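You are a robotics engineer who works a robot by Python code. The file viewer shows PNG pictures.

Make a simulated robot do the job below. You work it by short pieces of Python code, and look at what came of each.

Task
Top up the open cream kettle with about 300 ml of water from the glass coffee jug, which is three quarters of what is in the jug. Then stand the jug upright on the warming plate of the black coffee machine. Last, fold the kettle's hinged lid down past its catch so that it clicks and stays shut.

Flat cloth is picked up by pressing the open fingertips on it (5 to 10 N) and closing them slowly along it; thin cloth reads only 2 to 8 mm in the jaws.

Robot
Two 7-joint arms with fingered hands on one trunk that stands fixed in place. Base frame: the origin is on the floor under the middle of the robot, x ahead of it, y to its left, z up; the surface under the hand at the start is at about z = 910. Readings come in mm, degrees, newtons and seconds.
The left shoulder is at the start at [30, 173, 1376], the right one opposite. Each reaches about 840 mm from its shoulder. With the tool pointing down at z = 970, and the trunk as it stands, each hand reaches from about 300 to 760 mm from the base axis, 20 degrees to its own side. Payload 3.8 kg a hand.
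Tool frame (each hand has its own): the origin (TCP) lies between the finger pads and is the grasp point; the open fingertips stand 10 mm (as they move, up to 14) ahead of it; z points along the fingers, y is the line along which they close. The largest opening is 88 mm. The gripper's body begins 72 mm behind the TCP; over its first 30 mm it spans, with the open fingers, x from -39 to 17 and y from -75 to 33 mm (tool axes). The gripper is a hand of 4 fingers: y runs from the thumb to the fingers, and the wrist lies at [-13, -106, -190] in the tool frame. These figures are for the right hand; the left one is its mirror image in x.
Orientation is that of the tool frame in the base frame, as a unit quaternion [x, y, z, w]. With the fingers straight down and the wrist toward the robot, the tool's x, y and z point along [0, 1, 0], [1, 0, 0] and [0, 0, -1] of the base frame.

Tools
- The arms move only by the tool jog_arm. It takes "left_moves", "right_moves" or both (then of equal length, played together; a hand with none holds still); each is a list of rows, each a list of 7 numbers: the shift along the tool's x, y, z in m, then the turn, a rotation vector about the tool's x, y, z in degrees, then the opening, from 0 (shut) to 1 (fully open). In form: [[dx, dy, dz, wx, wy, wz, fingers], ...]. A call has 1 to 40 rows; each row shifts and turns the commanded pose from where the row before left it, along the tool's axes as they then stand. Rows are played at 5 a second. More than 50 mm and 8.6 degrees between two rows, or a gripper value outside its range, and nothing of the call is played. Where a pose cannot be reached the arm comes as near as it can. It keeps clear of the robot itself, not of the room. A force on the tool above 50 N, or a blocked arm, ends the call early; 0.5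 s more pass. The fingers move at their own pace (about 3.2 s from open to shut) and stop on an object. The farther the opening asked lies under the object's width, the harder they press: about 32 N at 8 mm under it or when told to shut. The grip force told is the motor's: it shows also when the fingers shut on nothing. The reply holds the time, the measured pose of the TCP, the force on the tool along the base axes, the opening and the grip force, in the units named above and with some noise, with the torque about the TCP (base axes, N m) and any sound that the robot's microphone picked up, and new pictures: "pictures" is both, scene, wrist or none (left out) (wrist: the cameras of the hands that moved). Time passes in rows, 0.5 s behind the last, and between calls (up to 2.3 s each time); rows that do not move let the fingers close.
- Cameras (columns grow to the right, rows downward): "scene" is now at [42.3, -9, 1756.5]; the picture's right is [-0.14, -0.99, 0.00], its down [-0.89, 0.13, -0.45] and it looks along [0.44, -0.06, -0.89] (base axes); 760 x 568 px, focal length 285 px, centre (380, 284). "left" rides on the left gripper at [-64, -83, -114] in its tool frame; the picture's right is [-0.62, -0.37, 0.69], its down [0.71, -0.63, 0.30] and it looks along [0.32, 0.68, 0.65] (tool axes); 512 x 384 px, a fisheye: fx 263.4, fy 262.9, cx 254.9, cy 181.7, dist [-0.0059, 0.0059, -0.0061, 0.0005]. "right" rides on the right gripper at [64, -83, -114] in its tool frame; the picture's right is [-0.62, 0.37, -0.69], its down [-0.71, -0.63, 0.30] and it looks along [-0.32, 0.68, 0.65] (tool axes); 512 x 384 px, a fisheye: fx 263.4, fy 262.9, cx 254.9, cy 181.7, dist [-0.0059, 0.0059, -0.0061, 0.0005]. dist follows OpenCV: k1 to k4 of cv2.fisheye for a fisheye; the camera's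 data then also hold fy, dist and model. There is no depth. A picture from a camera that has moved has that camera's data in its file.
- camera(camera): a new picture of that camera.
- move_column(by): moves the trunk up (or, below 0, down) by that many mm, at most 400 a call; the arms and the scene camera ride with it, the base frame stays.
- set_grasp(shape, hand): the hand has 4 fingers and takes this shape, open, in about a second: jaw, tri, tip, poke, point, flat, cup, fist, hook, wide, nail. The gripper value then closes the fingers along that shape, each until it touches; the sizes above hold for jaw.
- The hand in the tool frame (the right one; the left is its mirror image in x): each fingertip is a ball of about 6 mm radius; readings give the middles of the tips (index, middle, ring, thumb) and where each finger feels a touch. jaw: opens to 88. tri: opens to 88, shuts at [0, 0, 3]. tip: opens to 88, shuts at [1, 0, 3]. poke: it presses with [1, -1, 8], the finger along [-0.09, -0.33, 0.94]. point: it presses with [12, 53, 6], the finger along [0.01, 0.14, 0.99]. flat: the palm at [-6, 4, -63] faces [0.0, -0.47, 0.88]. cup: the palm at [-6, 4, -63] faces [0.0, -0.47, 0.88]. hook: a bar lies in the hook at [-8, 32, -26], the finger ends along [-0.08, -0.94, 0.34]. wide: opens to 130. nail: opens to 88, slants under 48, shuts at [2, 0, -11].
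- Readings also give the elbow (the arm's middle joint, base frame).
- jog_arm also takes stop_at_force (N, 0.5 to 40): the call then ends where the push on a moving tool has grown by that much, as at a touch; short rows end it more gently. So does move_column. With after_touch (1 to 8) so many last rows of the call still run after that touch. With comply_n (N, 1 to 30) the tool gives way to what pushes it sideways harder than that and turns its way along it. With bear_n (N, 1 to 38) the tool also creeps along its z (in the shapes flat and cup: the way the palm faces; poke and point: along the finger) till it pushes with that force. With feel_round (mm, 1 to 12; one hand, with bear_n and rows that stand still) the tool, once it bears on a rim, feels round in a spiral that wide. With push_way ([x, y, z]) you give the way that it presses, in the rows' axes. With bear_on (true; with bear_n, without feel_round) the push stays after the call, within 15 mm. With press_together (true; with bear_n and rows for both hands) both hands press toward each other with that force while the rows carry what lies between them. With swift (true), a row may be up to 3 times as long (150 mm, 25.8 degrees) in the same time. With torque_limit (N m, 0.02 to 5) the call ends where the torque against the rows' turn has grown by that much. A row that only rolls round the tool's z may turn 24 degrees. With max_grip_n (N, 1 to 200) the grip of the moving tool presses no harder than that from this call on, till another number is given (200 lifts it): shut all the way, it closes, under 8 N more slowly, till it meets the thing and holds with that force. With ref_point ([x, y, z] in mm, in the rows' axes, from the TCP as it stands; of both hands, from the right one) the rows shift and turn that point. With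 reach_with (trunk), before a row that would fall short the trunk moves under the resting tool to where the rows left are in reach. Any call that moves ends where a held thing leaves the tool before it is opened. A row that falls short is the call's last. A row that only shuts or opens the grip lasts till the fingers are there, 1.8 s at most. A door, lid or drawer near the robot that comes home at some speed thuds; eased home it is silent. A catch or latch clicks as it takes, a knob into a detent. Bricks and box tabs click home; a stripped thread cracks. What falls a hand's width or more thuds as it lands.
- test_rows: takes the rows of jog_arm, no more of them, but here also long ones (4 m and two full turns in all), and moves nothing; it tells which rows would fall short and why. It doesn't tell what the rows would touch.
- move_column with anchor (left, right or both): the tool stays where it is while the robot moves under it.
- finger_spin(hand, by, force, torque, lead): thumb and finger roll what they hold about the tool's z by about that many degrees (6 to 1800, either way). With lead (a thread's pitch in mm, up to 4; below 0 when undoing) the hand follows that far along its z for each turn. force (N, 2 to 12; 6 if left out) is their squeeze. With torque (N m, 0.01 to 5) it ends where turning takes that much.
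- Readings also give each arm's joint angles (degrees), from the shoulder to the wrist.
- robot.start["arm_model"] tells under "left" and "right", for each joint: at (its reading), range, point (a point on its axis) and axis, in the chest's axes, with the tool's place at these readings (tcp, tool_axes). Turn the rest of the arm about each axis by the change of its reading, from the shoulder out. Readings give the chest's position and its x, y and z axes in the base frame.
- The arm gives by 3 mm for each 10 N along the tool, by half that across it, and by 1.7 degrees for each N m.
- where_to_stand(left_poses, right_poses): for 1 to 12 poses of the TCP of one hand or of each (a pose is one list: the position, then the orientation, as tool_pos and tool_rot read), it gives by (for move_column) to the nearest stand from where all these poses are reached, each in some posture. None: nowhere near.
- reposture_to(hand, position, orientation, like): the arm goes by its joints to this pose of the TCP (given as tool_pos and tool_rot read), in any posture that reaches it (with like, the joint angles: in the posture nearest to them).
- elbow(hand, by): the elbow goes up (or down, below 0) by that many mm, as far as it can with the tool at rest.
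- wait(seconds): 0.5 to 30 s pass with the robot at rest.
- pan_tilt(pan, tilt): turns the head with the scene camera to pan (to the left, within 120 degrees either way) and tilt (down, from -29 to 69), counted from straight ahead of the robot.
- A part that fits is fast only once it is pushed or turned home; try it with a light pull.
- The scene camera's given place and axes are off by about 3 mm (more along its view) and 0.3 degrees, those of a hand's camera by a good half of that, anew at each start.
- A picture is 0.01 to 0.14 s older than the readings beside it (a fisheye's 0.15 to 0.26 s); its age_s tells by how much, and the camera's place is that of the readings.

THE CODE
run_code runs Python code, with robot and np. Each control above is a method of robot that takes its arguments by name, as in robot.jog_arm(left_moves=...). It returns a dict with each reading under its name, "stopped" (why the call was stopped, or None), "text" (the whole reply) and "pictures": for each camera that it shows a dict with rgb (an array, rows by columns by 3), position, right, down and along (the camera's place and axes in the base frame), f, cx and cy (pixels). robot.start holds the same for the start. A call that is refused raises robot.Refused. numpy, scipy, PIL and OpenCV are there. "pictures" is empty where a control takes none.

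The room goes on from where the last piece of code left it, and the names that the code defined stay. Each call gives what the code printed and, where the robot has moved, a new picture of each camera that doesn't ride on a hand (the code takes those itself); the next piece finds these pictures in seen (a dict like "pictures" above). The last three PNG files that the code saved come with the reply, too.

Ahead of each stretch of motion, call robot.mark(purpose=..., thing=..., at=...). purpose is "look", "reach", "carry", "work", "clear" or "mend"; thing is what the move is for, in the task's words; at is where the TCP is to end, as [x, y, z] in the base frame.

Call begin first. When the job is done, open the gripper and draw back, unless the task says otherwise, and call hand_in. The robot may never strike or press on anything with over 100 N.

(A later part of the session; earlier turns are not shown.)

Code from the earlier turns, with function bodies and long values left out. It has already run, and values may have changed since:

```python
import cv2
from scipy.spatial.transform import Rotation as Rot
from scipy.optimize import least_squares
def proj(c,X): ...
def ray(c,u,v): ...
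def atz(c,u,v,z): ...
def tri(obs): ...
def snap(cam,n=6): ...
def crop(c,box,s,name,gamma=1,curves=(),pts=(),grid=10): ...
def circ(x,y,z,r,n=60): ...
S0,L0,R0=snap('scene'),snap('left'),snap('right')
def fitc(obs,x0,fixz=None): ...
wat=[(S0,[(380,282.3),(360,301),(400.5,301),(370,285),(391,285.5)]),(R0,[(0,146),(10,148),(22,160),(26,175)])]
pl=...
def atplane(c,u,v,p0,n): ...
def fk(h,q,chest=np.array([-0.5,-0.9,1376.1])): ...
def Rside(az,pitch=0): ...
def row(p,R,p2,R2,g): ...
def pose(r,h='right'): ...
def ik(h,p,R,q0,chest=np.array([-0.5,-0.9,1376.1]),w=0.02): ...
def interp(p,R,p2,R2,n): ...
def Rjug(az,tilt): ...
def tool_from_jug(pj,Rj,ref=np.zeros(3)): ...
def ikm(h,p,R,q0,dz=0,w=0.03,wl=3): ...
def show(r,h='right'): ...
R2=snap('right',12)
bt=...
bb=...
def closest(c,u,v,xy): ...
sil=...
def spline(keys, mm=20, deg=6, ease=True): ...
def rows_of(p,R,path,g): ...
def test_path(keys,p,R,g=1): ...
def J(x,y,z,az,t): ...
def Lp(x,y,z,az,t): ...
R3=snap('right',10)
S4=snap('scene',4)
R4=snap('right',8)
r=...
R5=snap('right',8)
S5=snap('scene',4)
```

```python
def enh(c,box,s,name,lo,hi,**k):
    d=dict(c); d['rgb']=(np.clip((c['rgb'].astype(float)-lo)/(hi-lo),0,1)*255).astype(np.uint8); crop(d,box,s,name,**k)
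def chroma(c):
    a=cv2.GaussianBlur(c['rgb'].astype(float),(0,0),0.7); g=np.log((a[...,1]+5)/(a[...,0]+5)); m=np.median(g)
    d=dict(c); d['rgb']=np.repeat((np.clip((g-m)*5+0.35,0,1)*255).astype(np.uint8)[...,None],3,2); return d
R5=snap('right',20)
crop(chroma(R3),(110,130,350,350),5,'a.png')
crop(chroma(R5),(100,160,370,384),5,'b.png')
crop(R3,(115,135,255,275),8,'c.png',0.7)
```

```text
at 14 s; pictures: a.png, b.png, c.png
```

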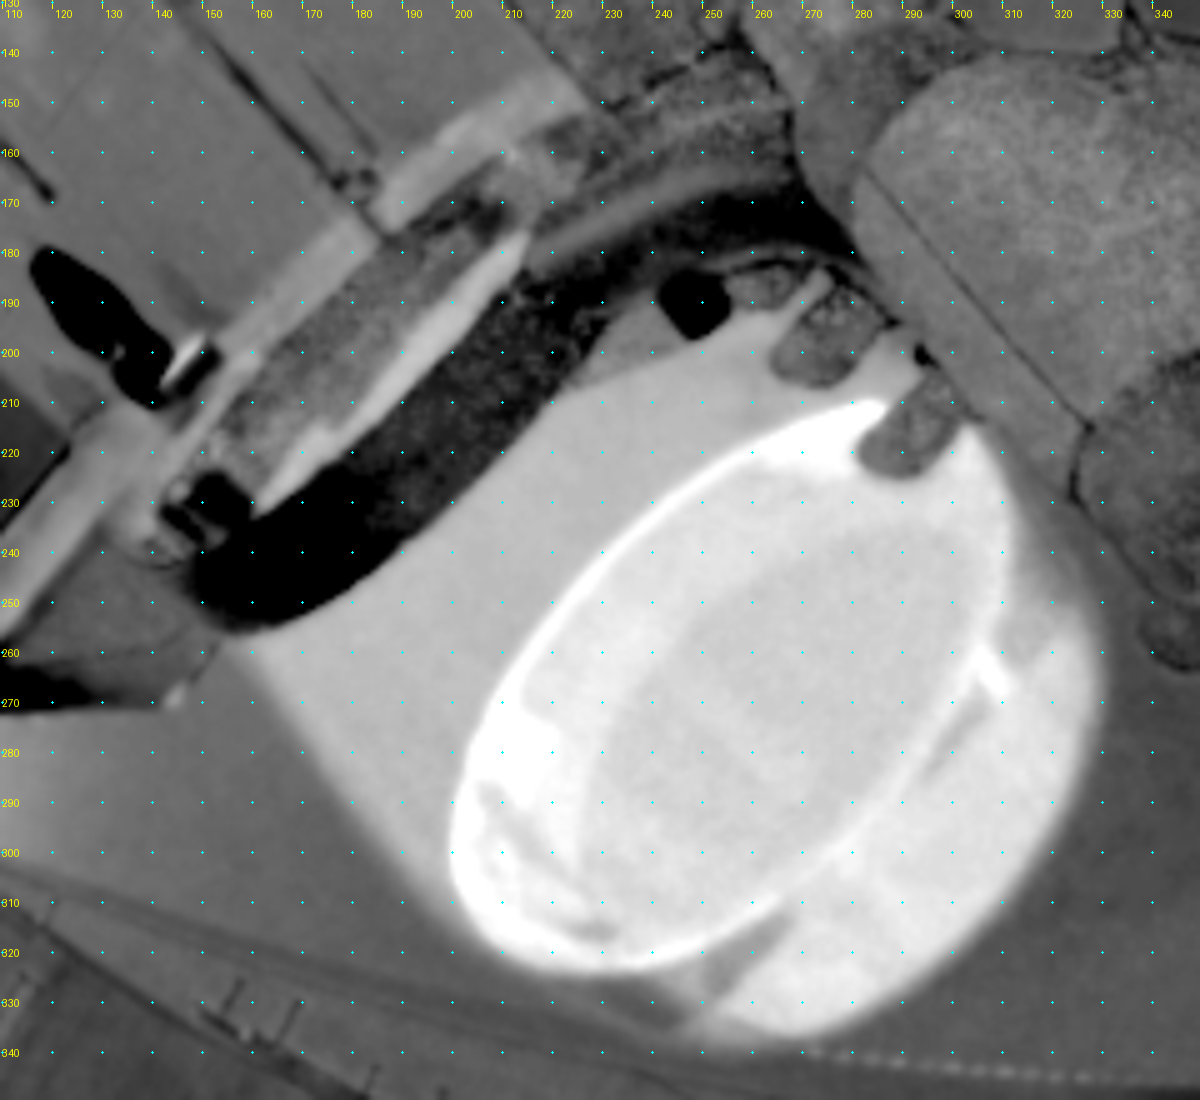

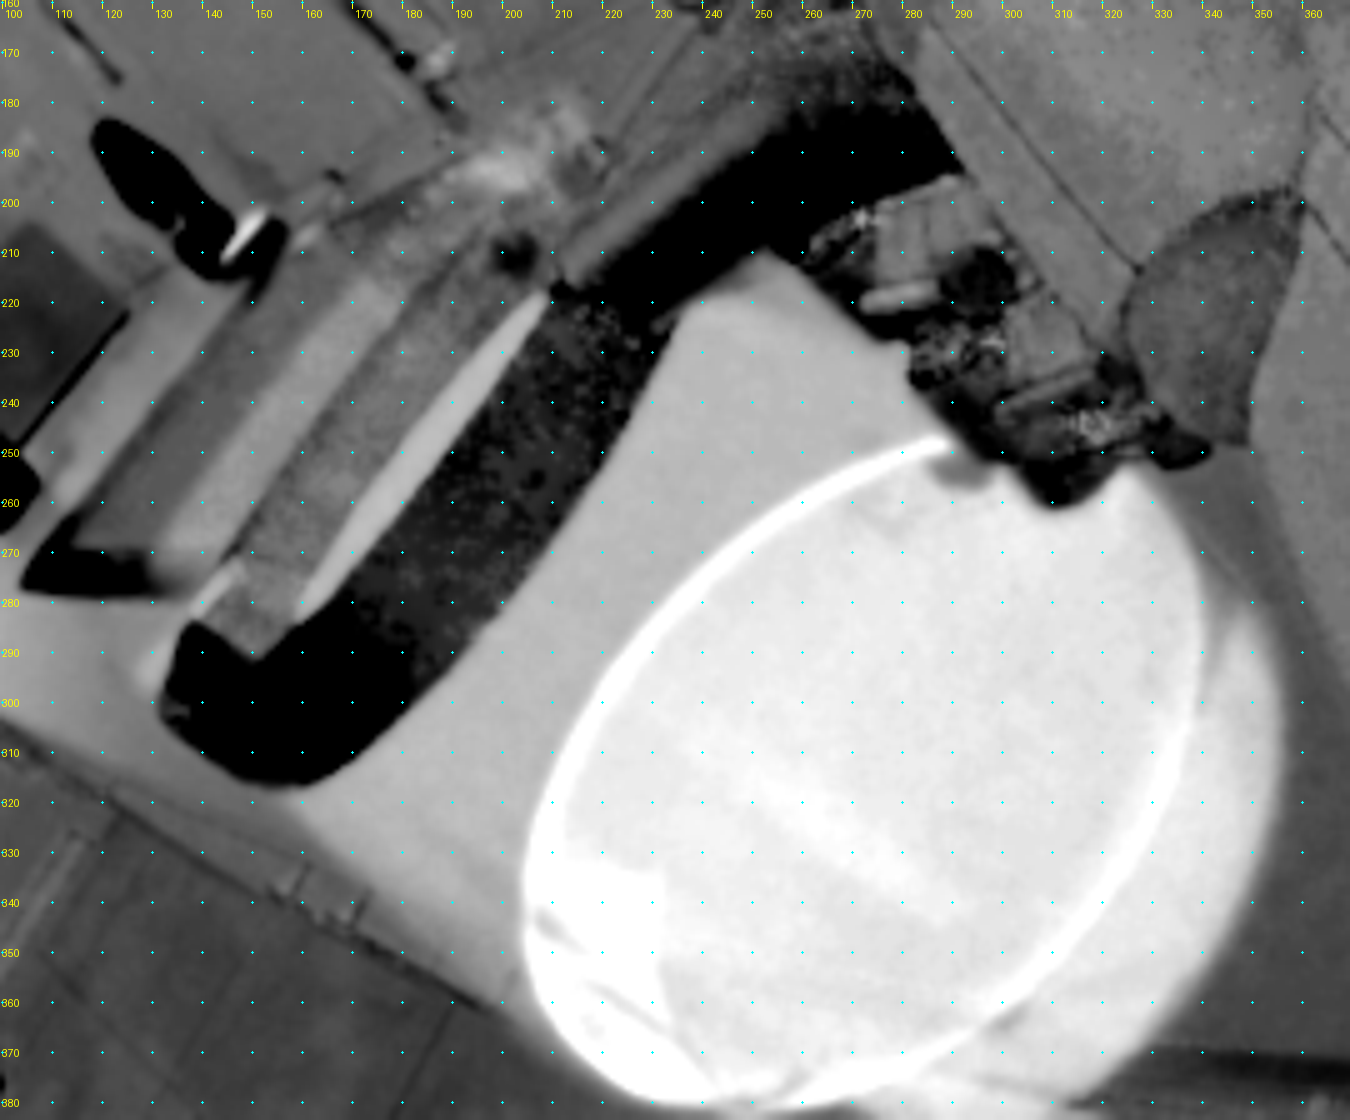

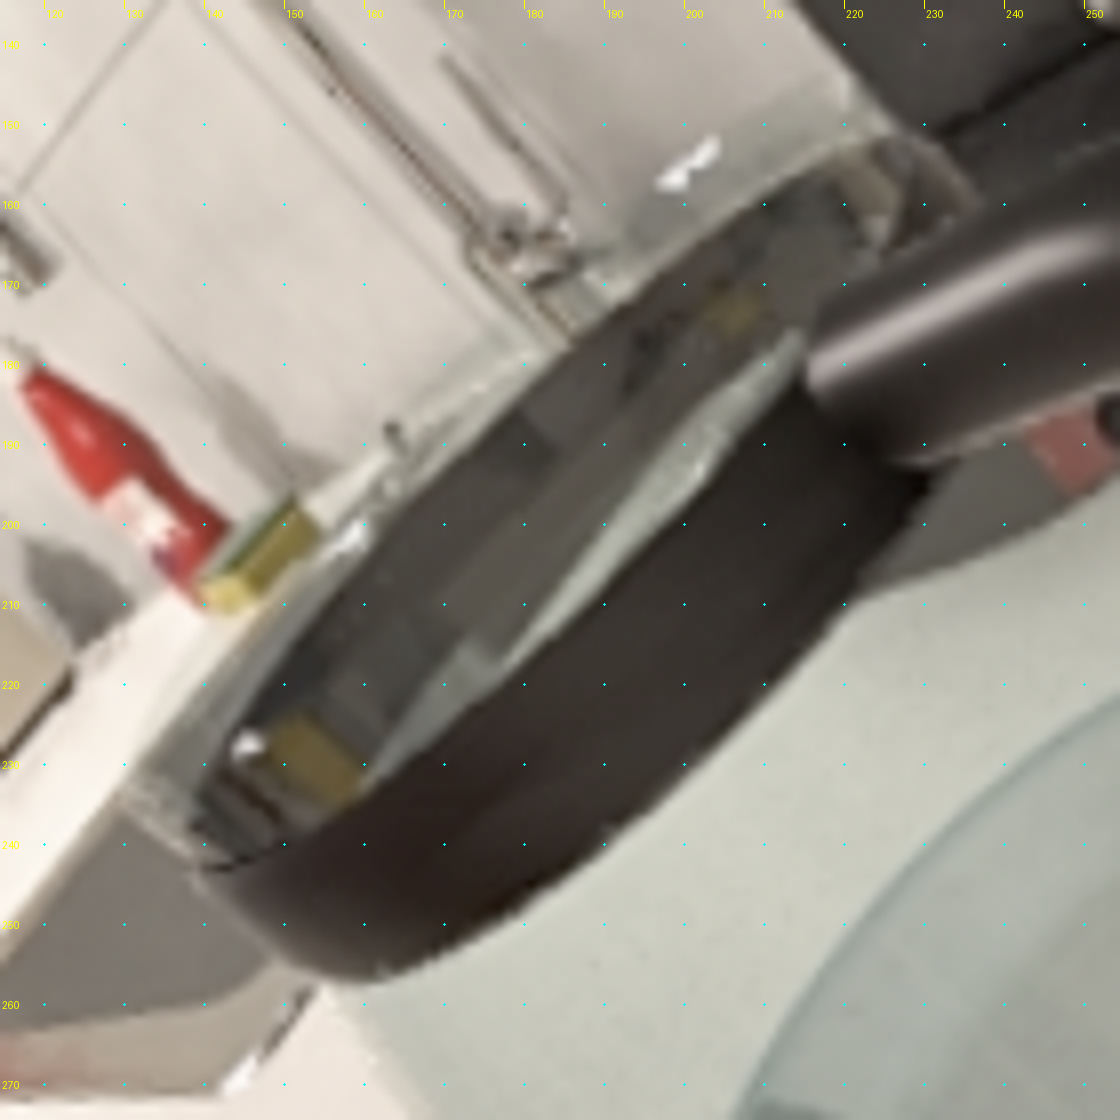

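```python
def adj(c,d):
    A=np.c_[c['right'],c['down'],c['along']]; B=A@Rot.from_rotvec(np.radians(d[3:6])).as_matrix()
    o=dict(c); o['position']=c['position']+A@d[:3]; o['right'],o['down'],o['along']=B.T; return o
def pdist(q,pts):
    pts=np.array(pts,float); a=q[:-1]; d=q[1:]-a
    t=np.clip(((pts[:,None]-a)*d).sum(2)/((d*d).sum(1)+1e-12),0,1)
    D=pts[:,None]-(a+t[...,None]*d); n=np.linalg.norm(D,axis=2); i=n.argmin(1); k=np.arange(len(pts))
    return n[k,i]*np.sign(d[i,0]*D[k,i,1]-d[i,1]*D[k,i,0])
CAM={id(S0):0,id(L0):2,id(R0):1,id(R2):1,id(R3):1}
bt3=[(R3,[(141,232),(150,216),(162,200.5),(180,183.5),(200,166.5),(215,156),(143,243),(150,240.5),(160,233.5),(180,217.5),(200,197.5),(212,184)])]
bb3=[(R3,[(160,257),(170,253.5),(180,248),(200,232),(220,211),(230,196)])]
w23=[(R2,[(169.7,360),(174,340),(186,318),(200,303.5),(215,293.5),(245,352),(235,366.5),(172,377)]),(R3,[(199,298),(202,281),(212,260),(230,238.5),(250,222.5),(270,212.5),(205,316),(226,324),(311,235)])]
circs=[bt+bt3,bb+bb3,wat+w23,pl+[(R2,[(203,222),(200,233),(190,246),(182,254)])],
 [(S0,[(410,186.7),(420,188.5),(428,195),(430.5,204),(425,212),(412,215.8)]),(R0,[(150,90.5),(160,99.5),(120,135),(130,140.5),(140,142.5)]),(L0,[(478,41),(460,45),(495,44)]),(R2,[(265,53),(240,72)])]]
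ptsobs=[[(S0,337.5,260.5),(R0,31,92),(L0,424,241),(R2,193.5,263),(R3,248,190)],[(S0,316.5,215.2),(R0,38.5,6),(L0,378,233),(R2,92,177.5)],[(S0,428,262),(R0,92,203.5)],[(S0,405.5,229.5),(R0,96.5,134.5),(R2,233,133.3),(L0,508,121)]]
x0=np.r_[np.zeros(18),382.3,-58.7,1036.8,1022.3,49.2,954,62,631,116,953,64,610,-185,1124,55,np.concatenate([tri(o)[0] for o in ptsobs])]
def unpack(x):
    j=x[18:25]; return [(j[0],j[1],j[2],j[4]),(j[0],j[1],j[3],j[4]),(j[0],j[1],j[5],j[6]),x[25:29],x[29:33]]
def res(x):
    o=[x[:6]/[3,3,5,.3,.3,.3],x[6:12]/[1.7,1.7,3,.2,.2,.2],x[12:18]/[1.7,1.7,3,.2,.2,.2]]
    for cp,obs in zip(unpack(x),circs):
        for c,pts in obs:
            k=CAM[id(c)]; o.append(pdist(proj(adj(c,x[6*k:6*k+6]),circ(*cp,200)),pts)/0.5)
    for i,obs in enumerate(ptsobs):
        for c,u,v in obs:
            k=CAM[id(c)]; o.append((proj(adj(c,x[6*k:6*k+6]),x[33+3*i:36+3*i])[0]-[u,v])/0.7)
    return np.concatenate(o)
s=least_squares(res,x0,loss='soft_l1'); X=s.x
print(X[:18].reshape(3,6)); print(np.array(unpack(X))); print(np.std(s.fun), X[33:].reshape(-1,3))
DS,DR,DL=X[:6],X[6:12],X[12:18]; JC=X[18:20]
R3a,R2a=adj(R3,DR),adj(R2,DR)
sil3=[(160,262),(170,276.5),(180,291),(190,304),(200,315),(210,323),(225,331),(240,336.5),(255,339.5),(268,339),(285,332.5),(300,321),(315,304),(325,287),(330.5,268),(330,255),(324,240),(316,229),(308,218)]
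for z in range(905,1030,5):
    print(z,min(np.hypot(*(atz(R3a,u,v,z)[:2]-JC)) for u,v in sil3).round(1),min(np.hypot(*(atz(R2a,u,v,z)[:2]-JC)) for u,v in sil).round(1),end=' | ')
print()
for z in (1043,1045,1047,1049): print(z,[np.hypot(*(atz(R3a,u,v,z)[:2]-JC)).round(1) for u,v in [(129,234),(138,220),(168,183),(196,156),(210,146),(217,143)]],[np.hypot(*(atz(R2a,u,v,z)[:2]-JC)).round(1) for u,v in [(105.5,322),(110,303),(120,286),(168,248)]])
crop(R5,(115,165,295,325),7,'a.png',0.6)
```

```text
[[-0.47 -0.87  0.01  0.26 -0.05 -0.23]
 [ 1.93 -3.85  3.22  0.03  0.34 -0.12]
 [ 1.46 -0.47  6.    0.17  0.03  0.  ]]
[[ 389.91  -58.79 1034.55   49.31]
 [ 389.91  -58.79 1019.89   49.31]
 [ 389.91  -58.79  950.85   62.46]
 [ 639.5   117.61  950.03   65.8 ]
 [ 616.62 -181.27 1123.15   56.98]]
0.9562742922928035 [[ 565.2    62.12  930.08]
 [ 565.8    87.2  1161.9 ]
 [ 505.76 -234.01  949.58]
 [ 556.02 -158.88 1071.76]]
905 50.4 49.8 | 910 54.8 54.4 | 915 59.2 58.9 | 920 60.3 61.2 | 925 61.5 63.7 | 930 62.7 66.6 | 935 63.0 69.7 | 940 63.9 73.2 | 945 64.1 76.8 | 950 64.0 74.0 | 955 63.7 70.2 | 960 63.1 67.2 | 965 62.3 65.1 | 970 60.7 64.0 | 975 60.6 63.2 | 980 58.4 60.4 | 985 56.9 58.9 | 990 57.6 58.9 | 995 54.1 57.0 | 1000 52.8 54.7 | 1005 54.9 54.4 | 1010 49.8 51.1 | 1015 49.8 49.1 | 1020 55.0 50.1 | 1025 64.1 52.0 | 
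1043 [np.float64(49.6), np.float64(41.8), np.float64(46.6), np.float64(59.9), np.float64(57.8), np.float64(53.2)] [np.float64(51.3), np.float64(58.5), np.float64(59.9), np.float64(49.8)]
1045 [np.float64(49.7), np.float64(37.1), np.float64(29.3), np.float64(45.3), np.float64(47.8), np.float64(48.0)] [np.float64(47.9), np.float64(51.4), np.float64(51.6), np.float64(48.9)]
1047 [np.float64(53.6), np.float64(38.4), np.float64(12.0), np.float64(33.6), np.float64(42.2), np.float64(47.4)] [np.float64(45.5), np.float64(44.6), np.float64(43.3), np.float64(49.0)]
1049 [np.float64(60.7), np.float64(45.1), np.float64(5.5), np.float64(28.8), np.float64(42.8), np.float64(51.7)] [np.float64(44.2), np.float64(38.4), np.float64(35.1), np.float64(50.1)]
at 14 s; pictures: a.png
```

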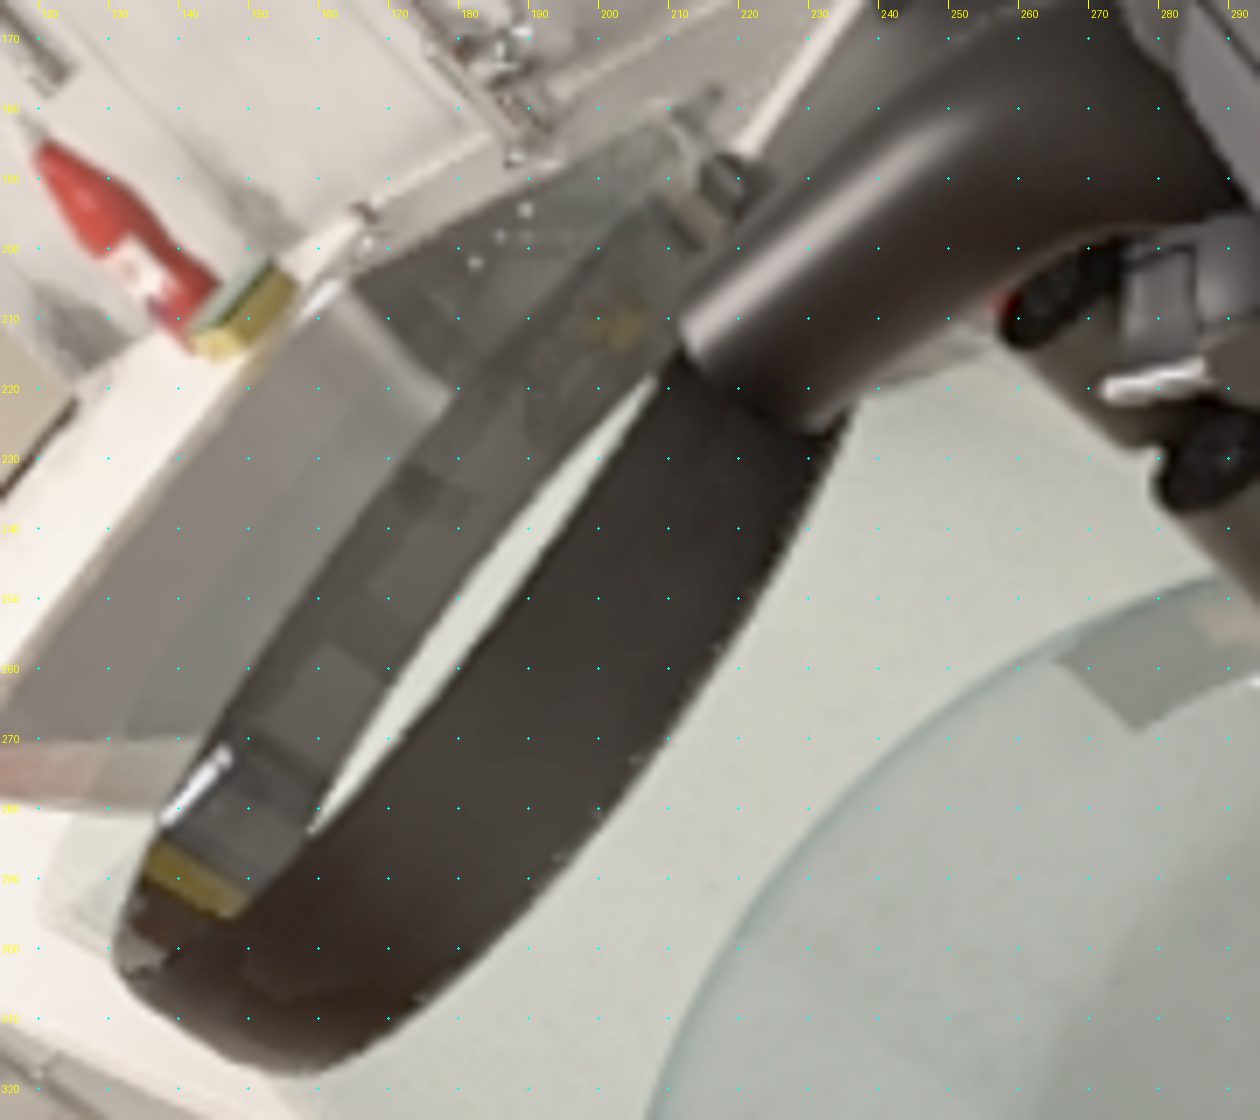

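```python
VIEW={id(S0):0,id(R0):1,id(R2):2,id(R3):3,id(L0):4}
n0=len(x0)
def camof(c,x):
    k=CAM[id(c)]; v=VIEW[id(c)]; return adj(c,x[6*k:6*k+6]+x[n0+6*v:n0+6*v+6])
def res(x):
    o=[x[:6]/[3,3,5,.3,.3,.3],x[6:12]/[1.7,1.7,3,.2,.2,.2],x[12:18]/[1.7,1.7,3,.2,.2,.2],x[n0:]/np.tile([1.2,1.2,1.2,.25,.25,.25],5)]
    for cp,obs in zip(unpack(x),circs):
        for c,pts in obs: o.append(pdist(proj(camof(c,x),circ(*cp,200)),pts)/0.7)
    for i,obs in enumerate(ptsobs):
        for c,u,v in obs: o.append((proj(camof(c,x),x[33+3*i:36+3*i])[0]-[u,v])/0.9)
    return np.concatenate(o)
s=least_squares(res,np.r_[x0,np.zeros(30)]); X=s.x
print(X[:18].reshape(3,6)); print(X[n0:].reshape(5,6)); print(np.array(unpack(X))); print(np.std(s.fun), X[33:n0].reshape(-1,3))
DS,DR,DL=X[:6],X[6:12],X[12:18]; JC=X[18:20]
R3a,R2a,S0a=camof(R3,X),camof(R2,X),camof(S0,X)
for z in range(905,1020,5):
    print(z,min(np.hypot(*(atz(R3a,u,v,z)[:2]-JC)) for u,v in sil3).round(1),end=' | ')
print()
for z in (1043,1044,1045,1046,1047): print(z,np.array([np.hypot(*(atz(R3a,u,v,z)[:2]-JC)) for u,v in [(129,234),(138,220),(168,183),(196,156),(210,146),(217,143)]]),np.array([np.hypot(*(atz(R2a,u,v,z)[:2]-JC)) for u,v in [(105.5,322),(110,303),(120,286),(168,248)]]))
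print('sink corner',tri([(S0a,257.5,311.5),(R2a,107,345),(R3a,143,271)]))
print('handle',[atplane(R2a,u,v,[JC[0],0,0],[1,0,0])-[*JC,0] for u,v in [(177,286),(195,278.5),(210,275.5),(225,278.5),(240,287),(260,302.5),(280,316.5),(285,323),(282,327)]])
print(tri([(R2a,172,287.5),(R3a,215,183)]))
crop(chroma(R2),(95,235,205,360),8,'a.png')
crop(chroma(S0),(350,260,430,330),12,'b.png',grid=5)
```

```text
[[-0.3   0.4  -2.24  0.04 -0.07 -0.13]
 [ 0.64 -0.49  0.69  0.    0.15 -0.05]
 [ 1.03  1.09  2.79  0.03  0.01  0.09]]
[[-0.05  0.06 -0.13  0.03 -0.05 -0.09]
 [ 0.6   0.    0.01  0.1  -0.05  0.07]
 [ 0.14 -0.12  0.22  0.    0.17 -0.18]
 [-0.43 -0.13 -0.12 -0.1   0.11  0.03]
 [ 0.51  0.54  0.45  0.05  0.02  0.14]]
[[ 385.48  -57.53 1033.88   49.36]
 [ 385.48  -57.53 1019.18   49.36]
 [ 385.48  -57.53  950.     62.56]
 [ 635.35  119.57  948.5    65.23]
 [ 612.31 -180.09 1122.59   57.07]]
0.5642575483095839 [[ 561.24   64.5   928.63]
 [ 562.23   89.07 1161.13]
 [ 500.9  -232.47  949.32]
 [ 551.79 -157.46 1071.11]]
905 51.4 | 910 55.9 | 915 60.1 | 920 61.0 | 925 62.3 | 930 63.2 | 935 63.4 | 940 64.0 | 945 64.2 | 950 64.0 | 955 64.1 | 960 63.6 | 965 62.5 | 970 61.1 | 975 61.1 | 980 58.6 | 985 57.3 | 990 58.2 | 995 54.2 | 1000 53.2 | 1005 54.6 | 1010 49.9 | 1015 50.4 | 
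1043 [49.51 40.56 42.17 55.34 54.34 51.2 ] [49.07 54.34 55.36 49.45]
1044 [49.45 38.1  33.52 48.09 49.48 48.74] [47.51 50.84 51.23 49.11]
1045 [50.39 37.07 24.87 41.41 45.59 47.41] [46.19 47.43 47.1  49.01]
1046 [52.28 37.6  16.23 35.65 42.96 47.29] [45.13 44.13 42.98 49.16]
1047 [55.03 39.6   7.61 31.32 41.8  48.41] [44.36 40.97 38.87 49.54]
sink corner (array([416.06, 329.67, 914.6 ]), [0.3, 0.6, 0.4])
handle [array([   0.  ,  -46.86, 1028.88]), array([   0.  ,  -70.15, 1029.27]), array([   0.  ,  -84.13, 1026.65]), array([   0.  ,  -92.07, 1018.92]), array([   0.  ,  -95.22, 1005.9 ]), array([  0.  , -95.53, 982.27]), array([  0.  , -96.66, 956.49]), array([  0.  , -93.81, 944.7 ]), array([  0.  , -87.21, 939.55])]
(array([ 383.25, -100.96, 1030.98]), [0.2, 0.2])
at 14 s; pictures: a.png, b.png
```

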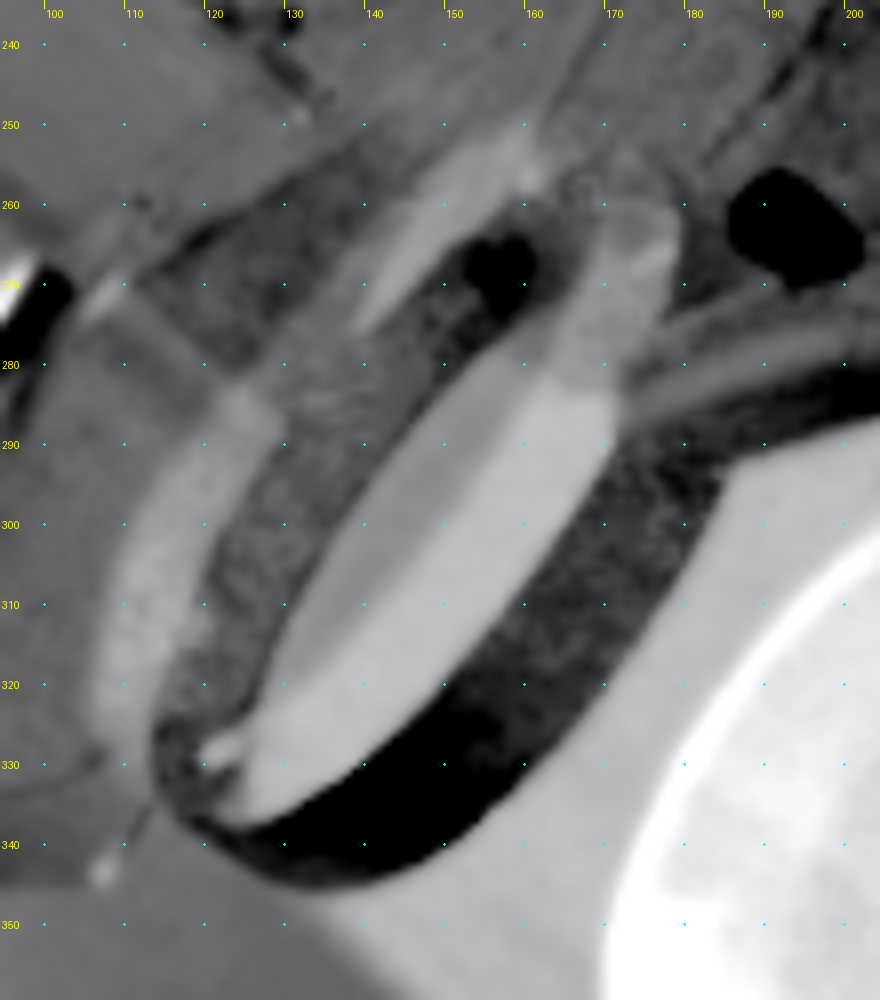

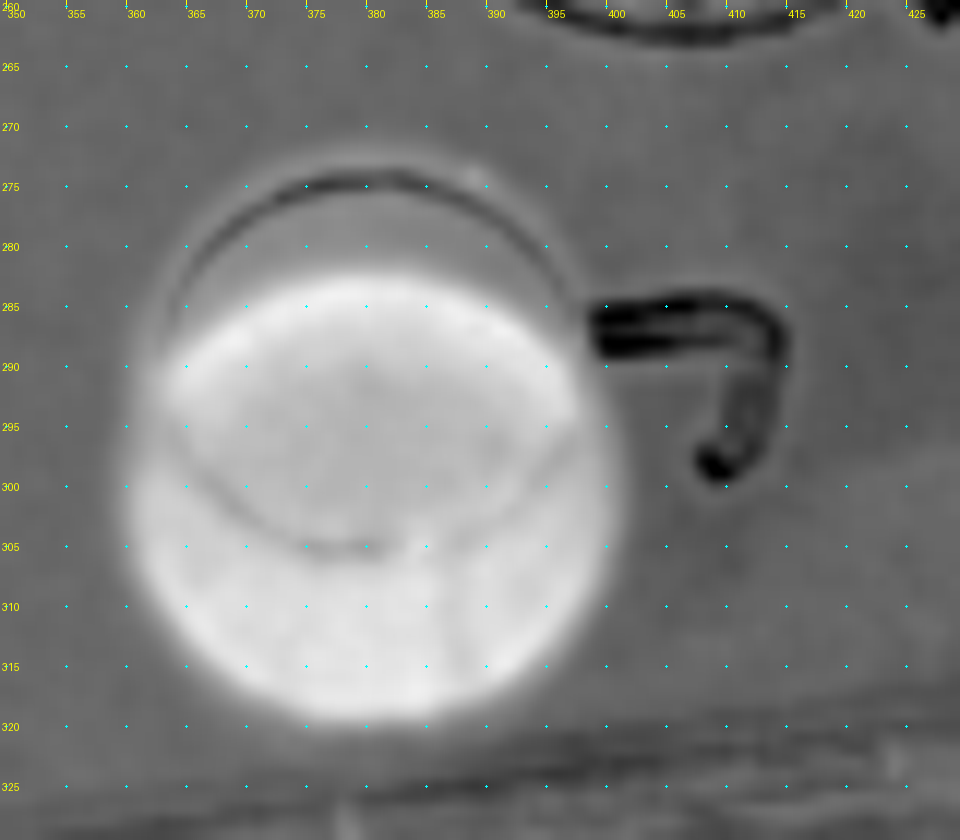

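```python
PZ=np.array([0,2,5,10,20,30,42,52,60,70,85,100,109,124,134.]); PR=np.array([54,57.5,60,61.5,63.2,64,64.1,63.2,61.3,58.6,54.2,49.9,48.2,48,49])
HND=np.array([[-47,0,119],[-70,0,119.3],[-84,0,116.7],[-92,0,109],[-95.2,0,96],[-95.5,0,72],[-96.3,0,46],[-93.8,0,35],[-87,0,29.5]])
BT,BB,RIM=circ(0,0,123.9,49.4,150),circ(0,0,109.2,49.4,150),circ(0,0,134,49,150)
def T(pj,Rj,A): return np.array(A)@Rj.T+pj
def jcurves(pj,Rj): return [T(pj,Rj,A) for A in (BT,BB,RIM,HND,circ(0,0,5,60))]
def fitjug(obs,pj,Rj):
    def res(x):
        a=pj+x[:3]; B=Rj@Rot.from_rotvec(np.radians(x[3:])).as_matrix()
        return np.concatenate([pdist(proj(c,T(a,B,A)),pts)*w for c,A,pts,w in obs])
    s=least_squares(res,np.zeros(6)); return pj+s.x[:3],Rj@Rot.from_rotvec(np.radians(s.x[3:])).as_matrix(),s.fun
R5a,S5a=adj(R5,DR),adj(S5,DS)
obs=[(R5a,BT,[(131,298),(137,282),(150,260),(165,238),(180,219),(200,199),(149,294),(160,283),(180,260),(200,231),(210,217)],1),
(R5a,BB,[(158,318),(170,312),(180,303.5),(200,282),(220,254),(235,226)],1),
(R5a,HND,[(221,214),(240,197),(260,183)],0.5),
(S5a,BT,[(386,279.5),(367.7,297),(385,313),(404.3,296)],1),(S5a,BB,[(386,281.5),(386,314.5)],1),(S5a,HND,[(403,288.3),(408,285.8),(413,283.6)],1),
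(R5a,circ(0,0,5,60,150),[(356,305),(352,330),(340,355),(320,379)],0.5)]
pj,Rj,e=fitjug(obs,np.array([352,-90,925.]),Rjug(110,7)); print(pj,Rot.from_matrix(Rj).as_euler('ZYX',degrees=True),e)
p,R=pose(r); RJT=Rj.T@R; pJT=Rj.T@(p-pj); print(pJT,RJT)
print('bar in tool',(T(pj,Rj,HND)-p)@R)
crop(R5a,(100,150,380,384),4,'a.png',0.7,curves=jcurves(pj,Rj))
crop(S5a,(350,260,470,350),10,'b.png',0.7,curves=jcurves(pj,Rj))
g=np.mgrid[-64:64.1:1.5,-64:64.1:1.5,3.75:134:1.5].reshape(3,-1).T
g=g+np.random.RandomState(0).uniform(-.75,.75,g.shape)
VOX=g[np.hypot(g[:,0],g[:,1])<np.interp(g[:,2],PZ,PR)-2]; VV=1.5**3/1000
print('vol to 40',(VOX[:,2]<40).sum()*VV,'cap',len(VOX)*VV)
for t in range(55,95,2):
    u=Rjug(0,t)[2]; print(t,[round((VOX@u<np.array([rl,0,134])@u).sum()*VV) for rl in(46,49)],end=' | ')
```

```text
[357.19 -87.7  927.63] [105.47   8.8    1.11] [-0.58 -0.27 -0.3   0.25  0.63 -0.02 -0.49 -0.37  0.15 -0.65  0.3  -0.16  0.28  0.11  0.17  0.1   0.15  0.49  0.16 -0.23 -0.49  0.17  0.16  0.43 -0.29 -0.03
  0.13  0.01 -0.17 -0.44 -0.4  -0.23  0.76]
[-42.1   -5.79 102.67] [[-0.14 -0.26  0.95]
 [ 0.02 -0.96 -0.26]
 [ 0.99 -0.02  0.14]]
bar in tool [[ 16.97  -4.62  -3.83]
 [ 20.6    1.4  -25.73]
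 [ 20.06   5.12 -39.47]
 [ 13.6    7.37 -48.21]
 [  1.2    8.46 -53.15]
 [-22.5    9.02 -56.91]
 [-48.1    9.74 -61.43]
 [-59.35   9.3  -60.64]
 [-65.77   7.63 -54.95]]
vol to 40 429.249375 cap 1254.727125
55 [670, 634] | 57 [624, 587] | 59 [579, 542] | 61 [536, 499] | 63 [493, 456] | 65 [452, 415] | 67 [412, 376] | 69 [374, 338] | 71 [336, 302] | 73 [301, 267] | 75 [267, 234] | 77 [234, 202] | 79 [203, 172] | 81 [173, 144] | 83 [144, 118] | 85 [118, 93] | 87 [93, 70] | 89 [70, 50] | 91 [49, 32] | 93 [31, 17] |
at 14 s; pictures: a.png, b.png
```

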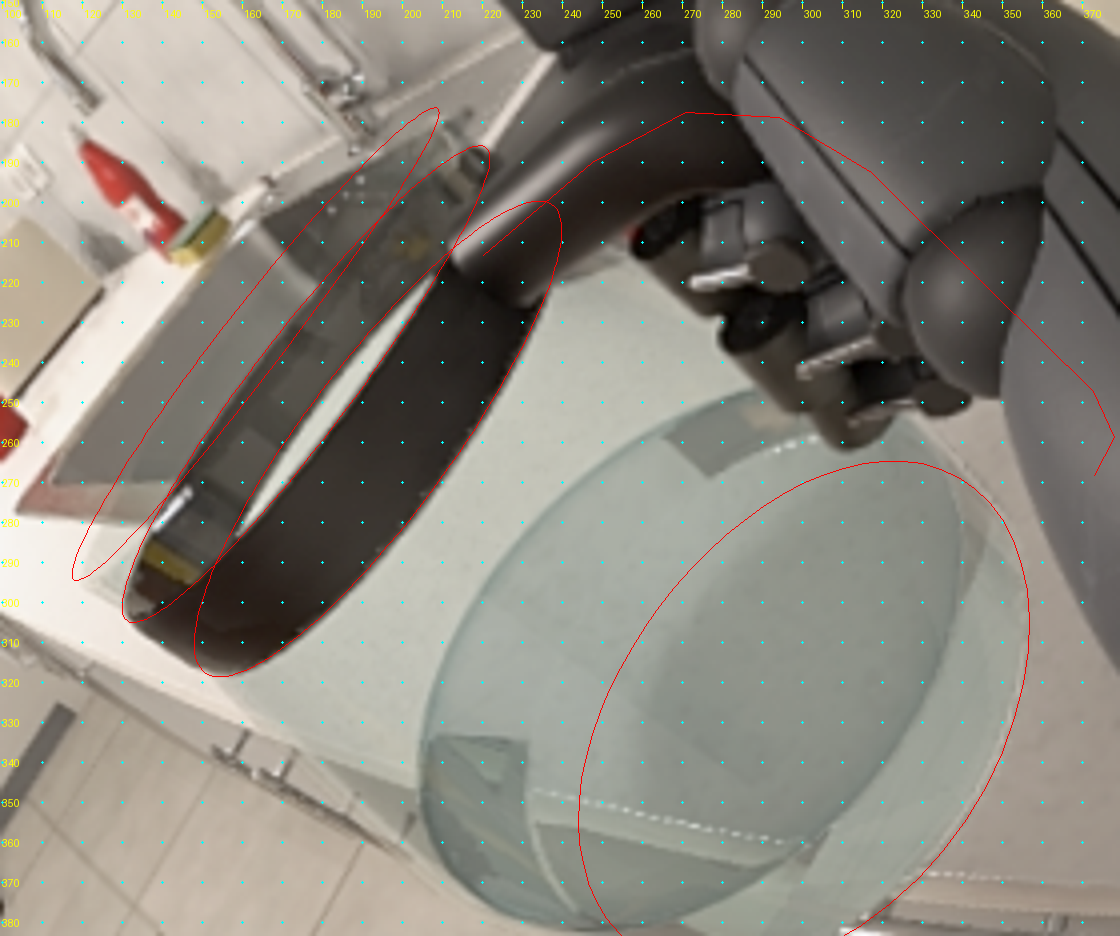

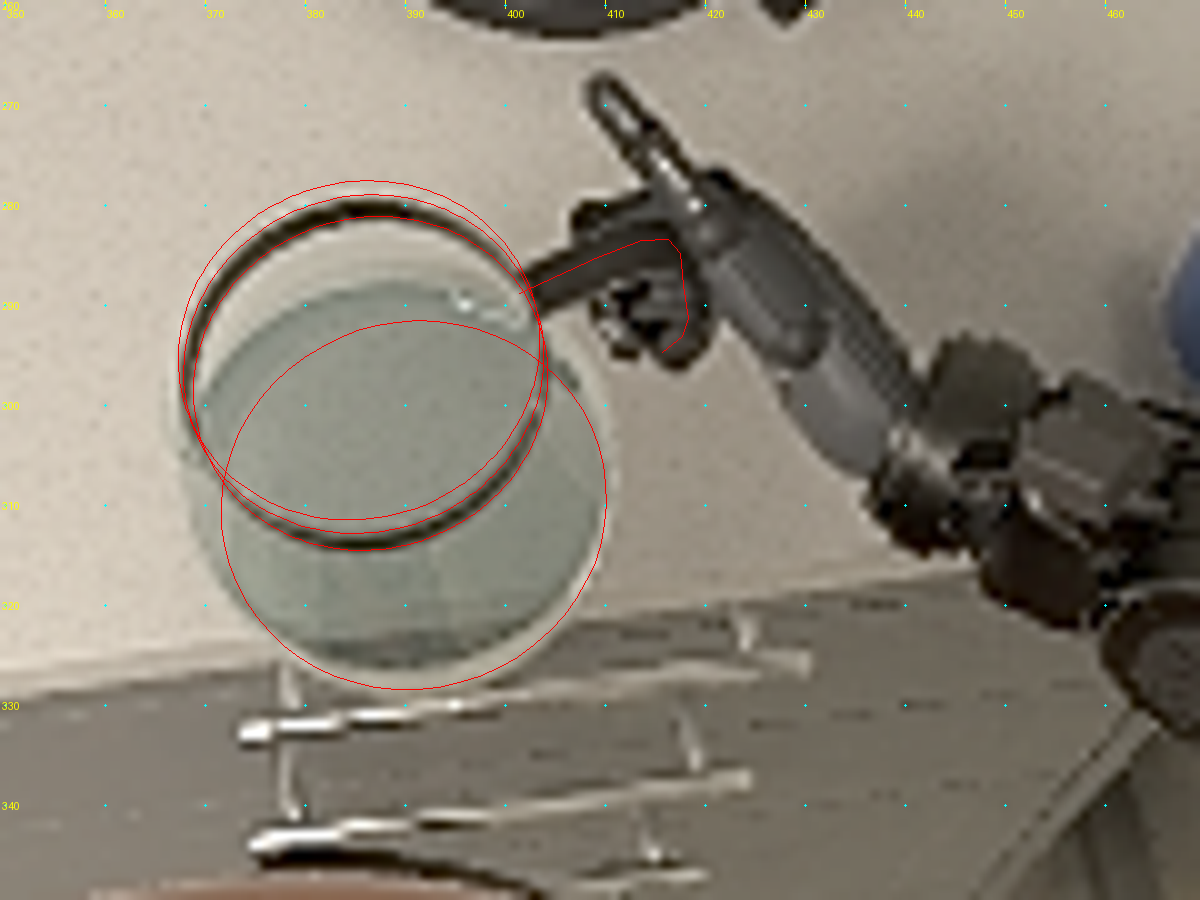

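```python
R0a,L0a=camof(R0,X),camof(L0,X)
print('spout',tri([(S0a,385.5,203.5),(R0a,109,79),(R2a,189.5,114.5),(L0a,456,107)]))
print('knob stem',tri([(S0a,437.5,177),(R0a,185,116),(R2a,230,4)]))
print('handle low root',tri([(S0a,430,230.5),(R0a,136.5,176),(R2a,345,138)]))
KC=np.array([612,-180,1123.])
for n,u,v in [('hinge',265,49),('top',197,1.5),('under1',256,47),('under2',202,7),('dome',232,9),('knob',240,2),('h top',300,34),('h out',340,56)]: print(n,atplane(R2a,u,v,KC,[1,0,0]))
HINGE=np.array([612,-238,1128.])
def lidpts(a,off=0,r=57,n=60):
    a=np.radians(a); e=np.array([0,np.cos(a),np.sin(a)]); nn=np.array([0,-np.sin(a),np.cos(a)]); t=np.linspace(0,2*np.pi,n)[:,None]
    return HINGE+59*e+off*nn+r*np.cos(t)*e+r*np.sin(t)*np.array([1,0,0])
cv=[circ(*KC,57),lidpts(80),lidpts(80,-6,52),lidpts(80,27,11)]
crop(S0a,(370,150,470,235),10,'a.png',0.6,curves=cv)
crop(R0a,(90,60,220,200),8,'b.png',0.6,curves=cv)
crop(R2a,(180,0,330,130),7,'c.png',0.6,curves=cv)
```

```text
spout (array([ 610.88, -101.84, 1123.04]), [2.9, 2.2, 1.6, 0.2])
knob stem (array([ 613.2 , -243.39, 1201.39]), [1.6, 1.2, 0.6])
handle low root (array([ 610.88, -259.13,  968.32]), [2.0, 0.7, 2.3])
hinge [ 612.   -239.85 1125.9 ]
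top [ 612.   -214.01 1233.19]
under1 [ 612.   -232.56 1134.89]
under2 [ 612.   -213.94 1222.47]
dome [ 612.   -240.88 1193.54]
knob [ 612.   -254.4  1194.24]
h top [ 612.  -286.6 1115.7]
h out [ 612.   -311.68 1064.95]
at 14 s; pictures: a.png, b.png, c.png
```

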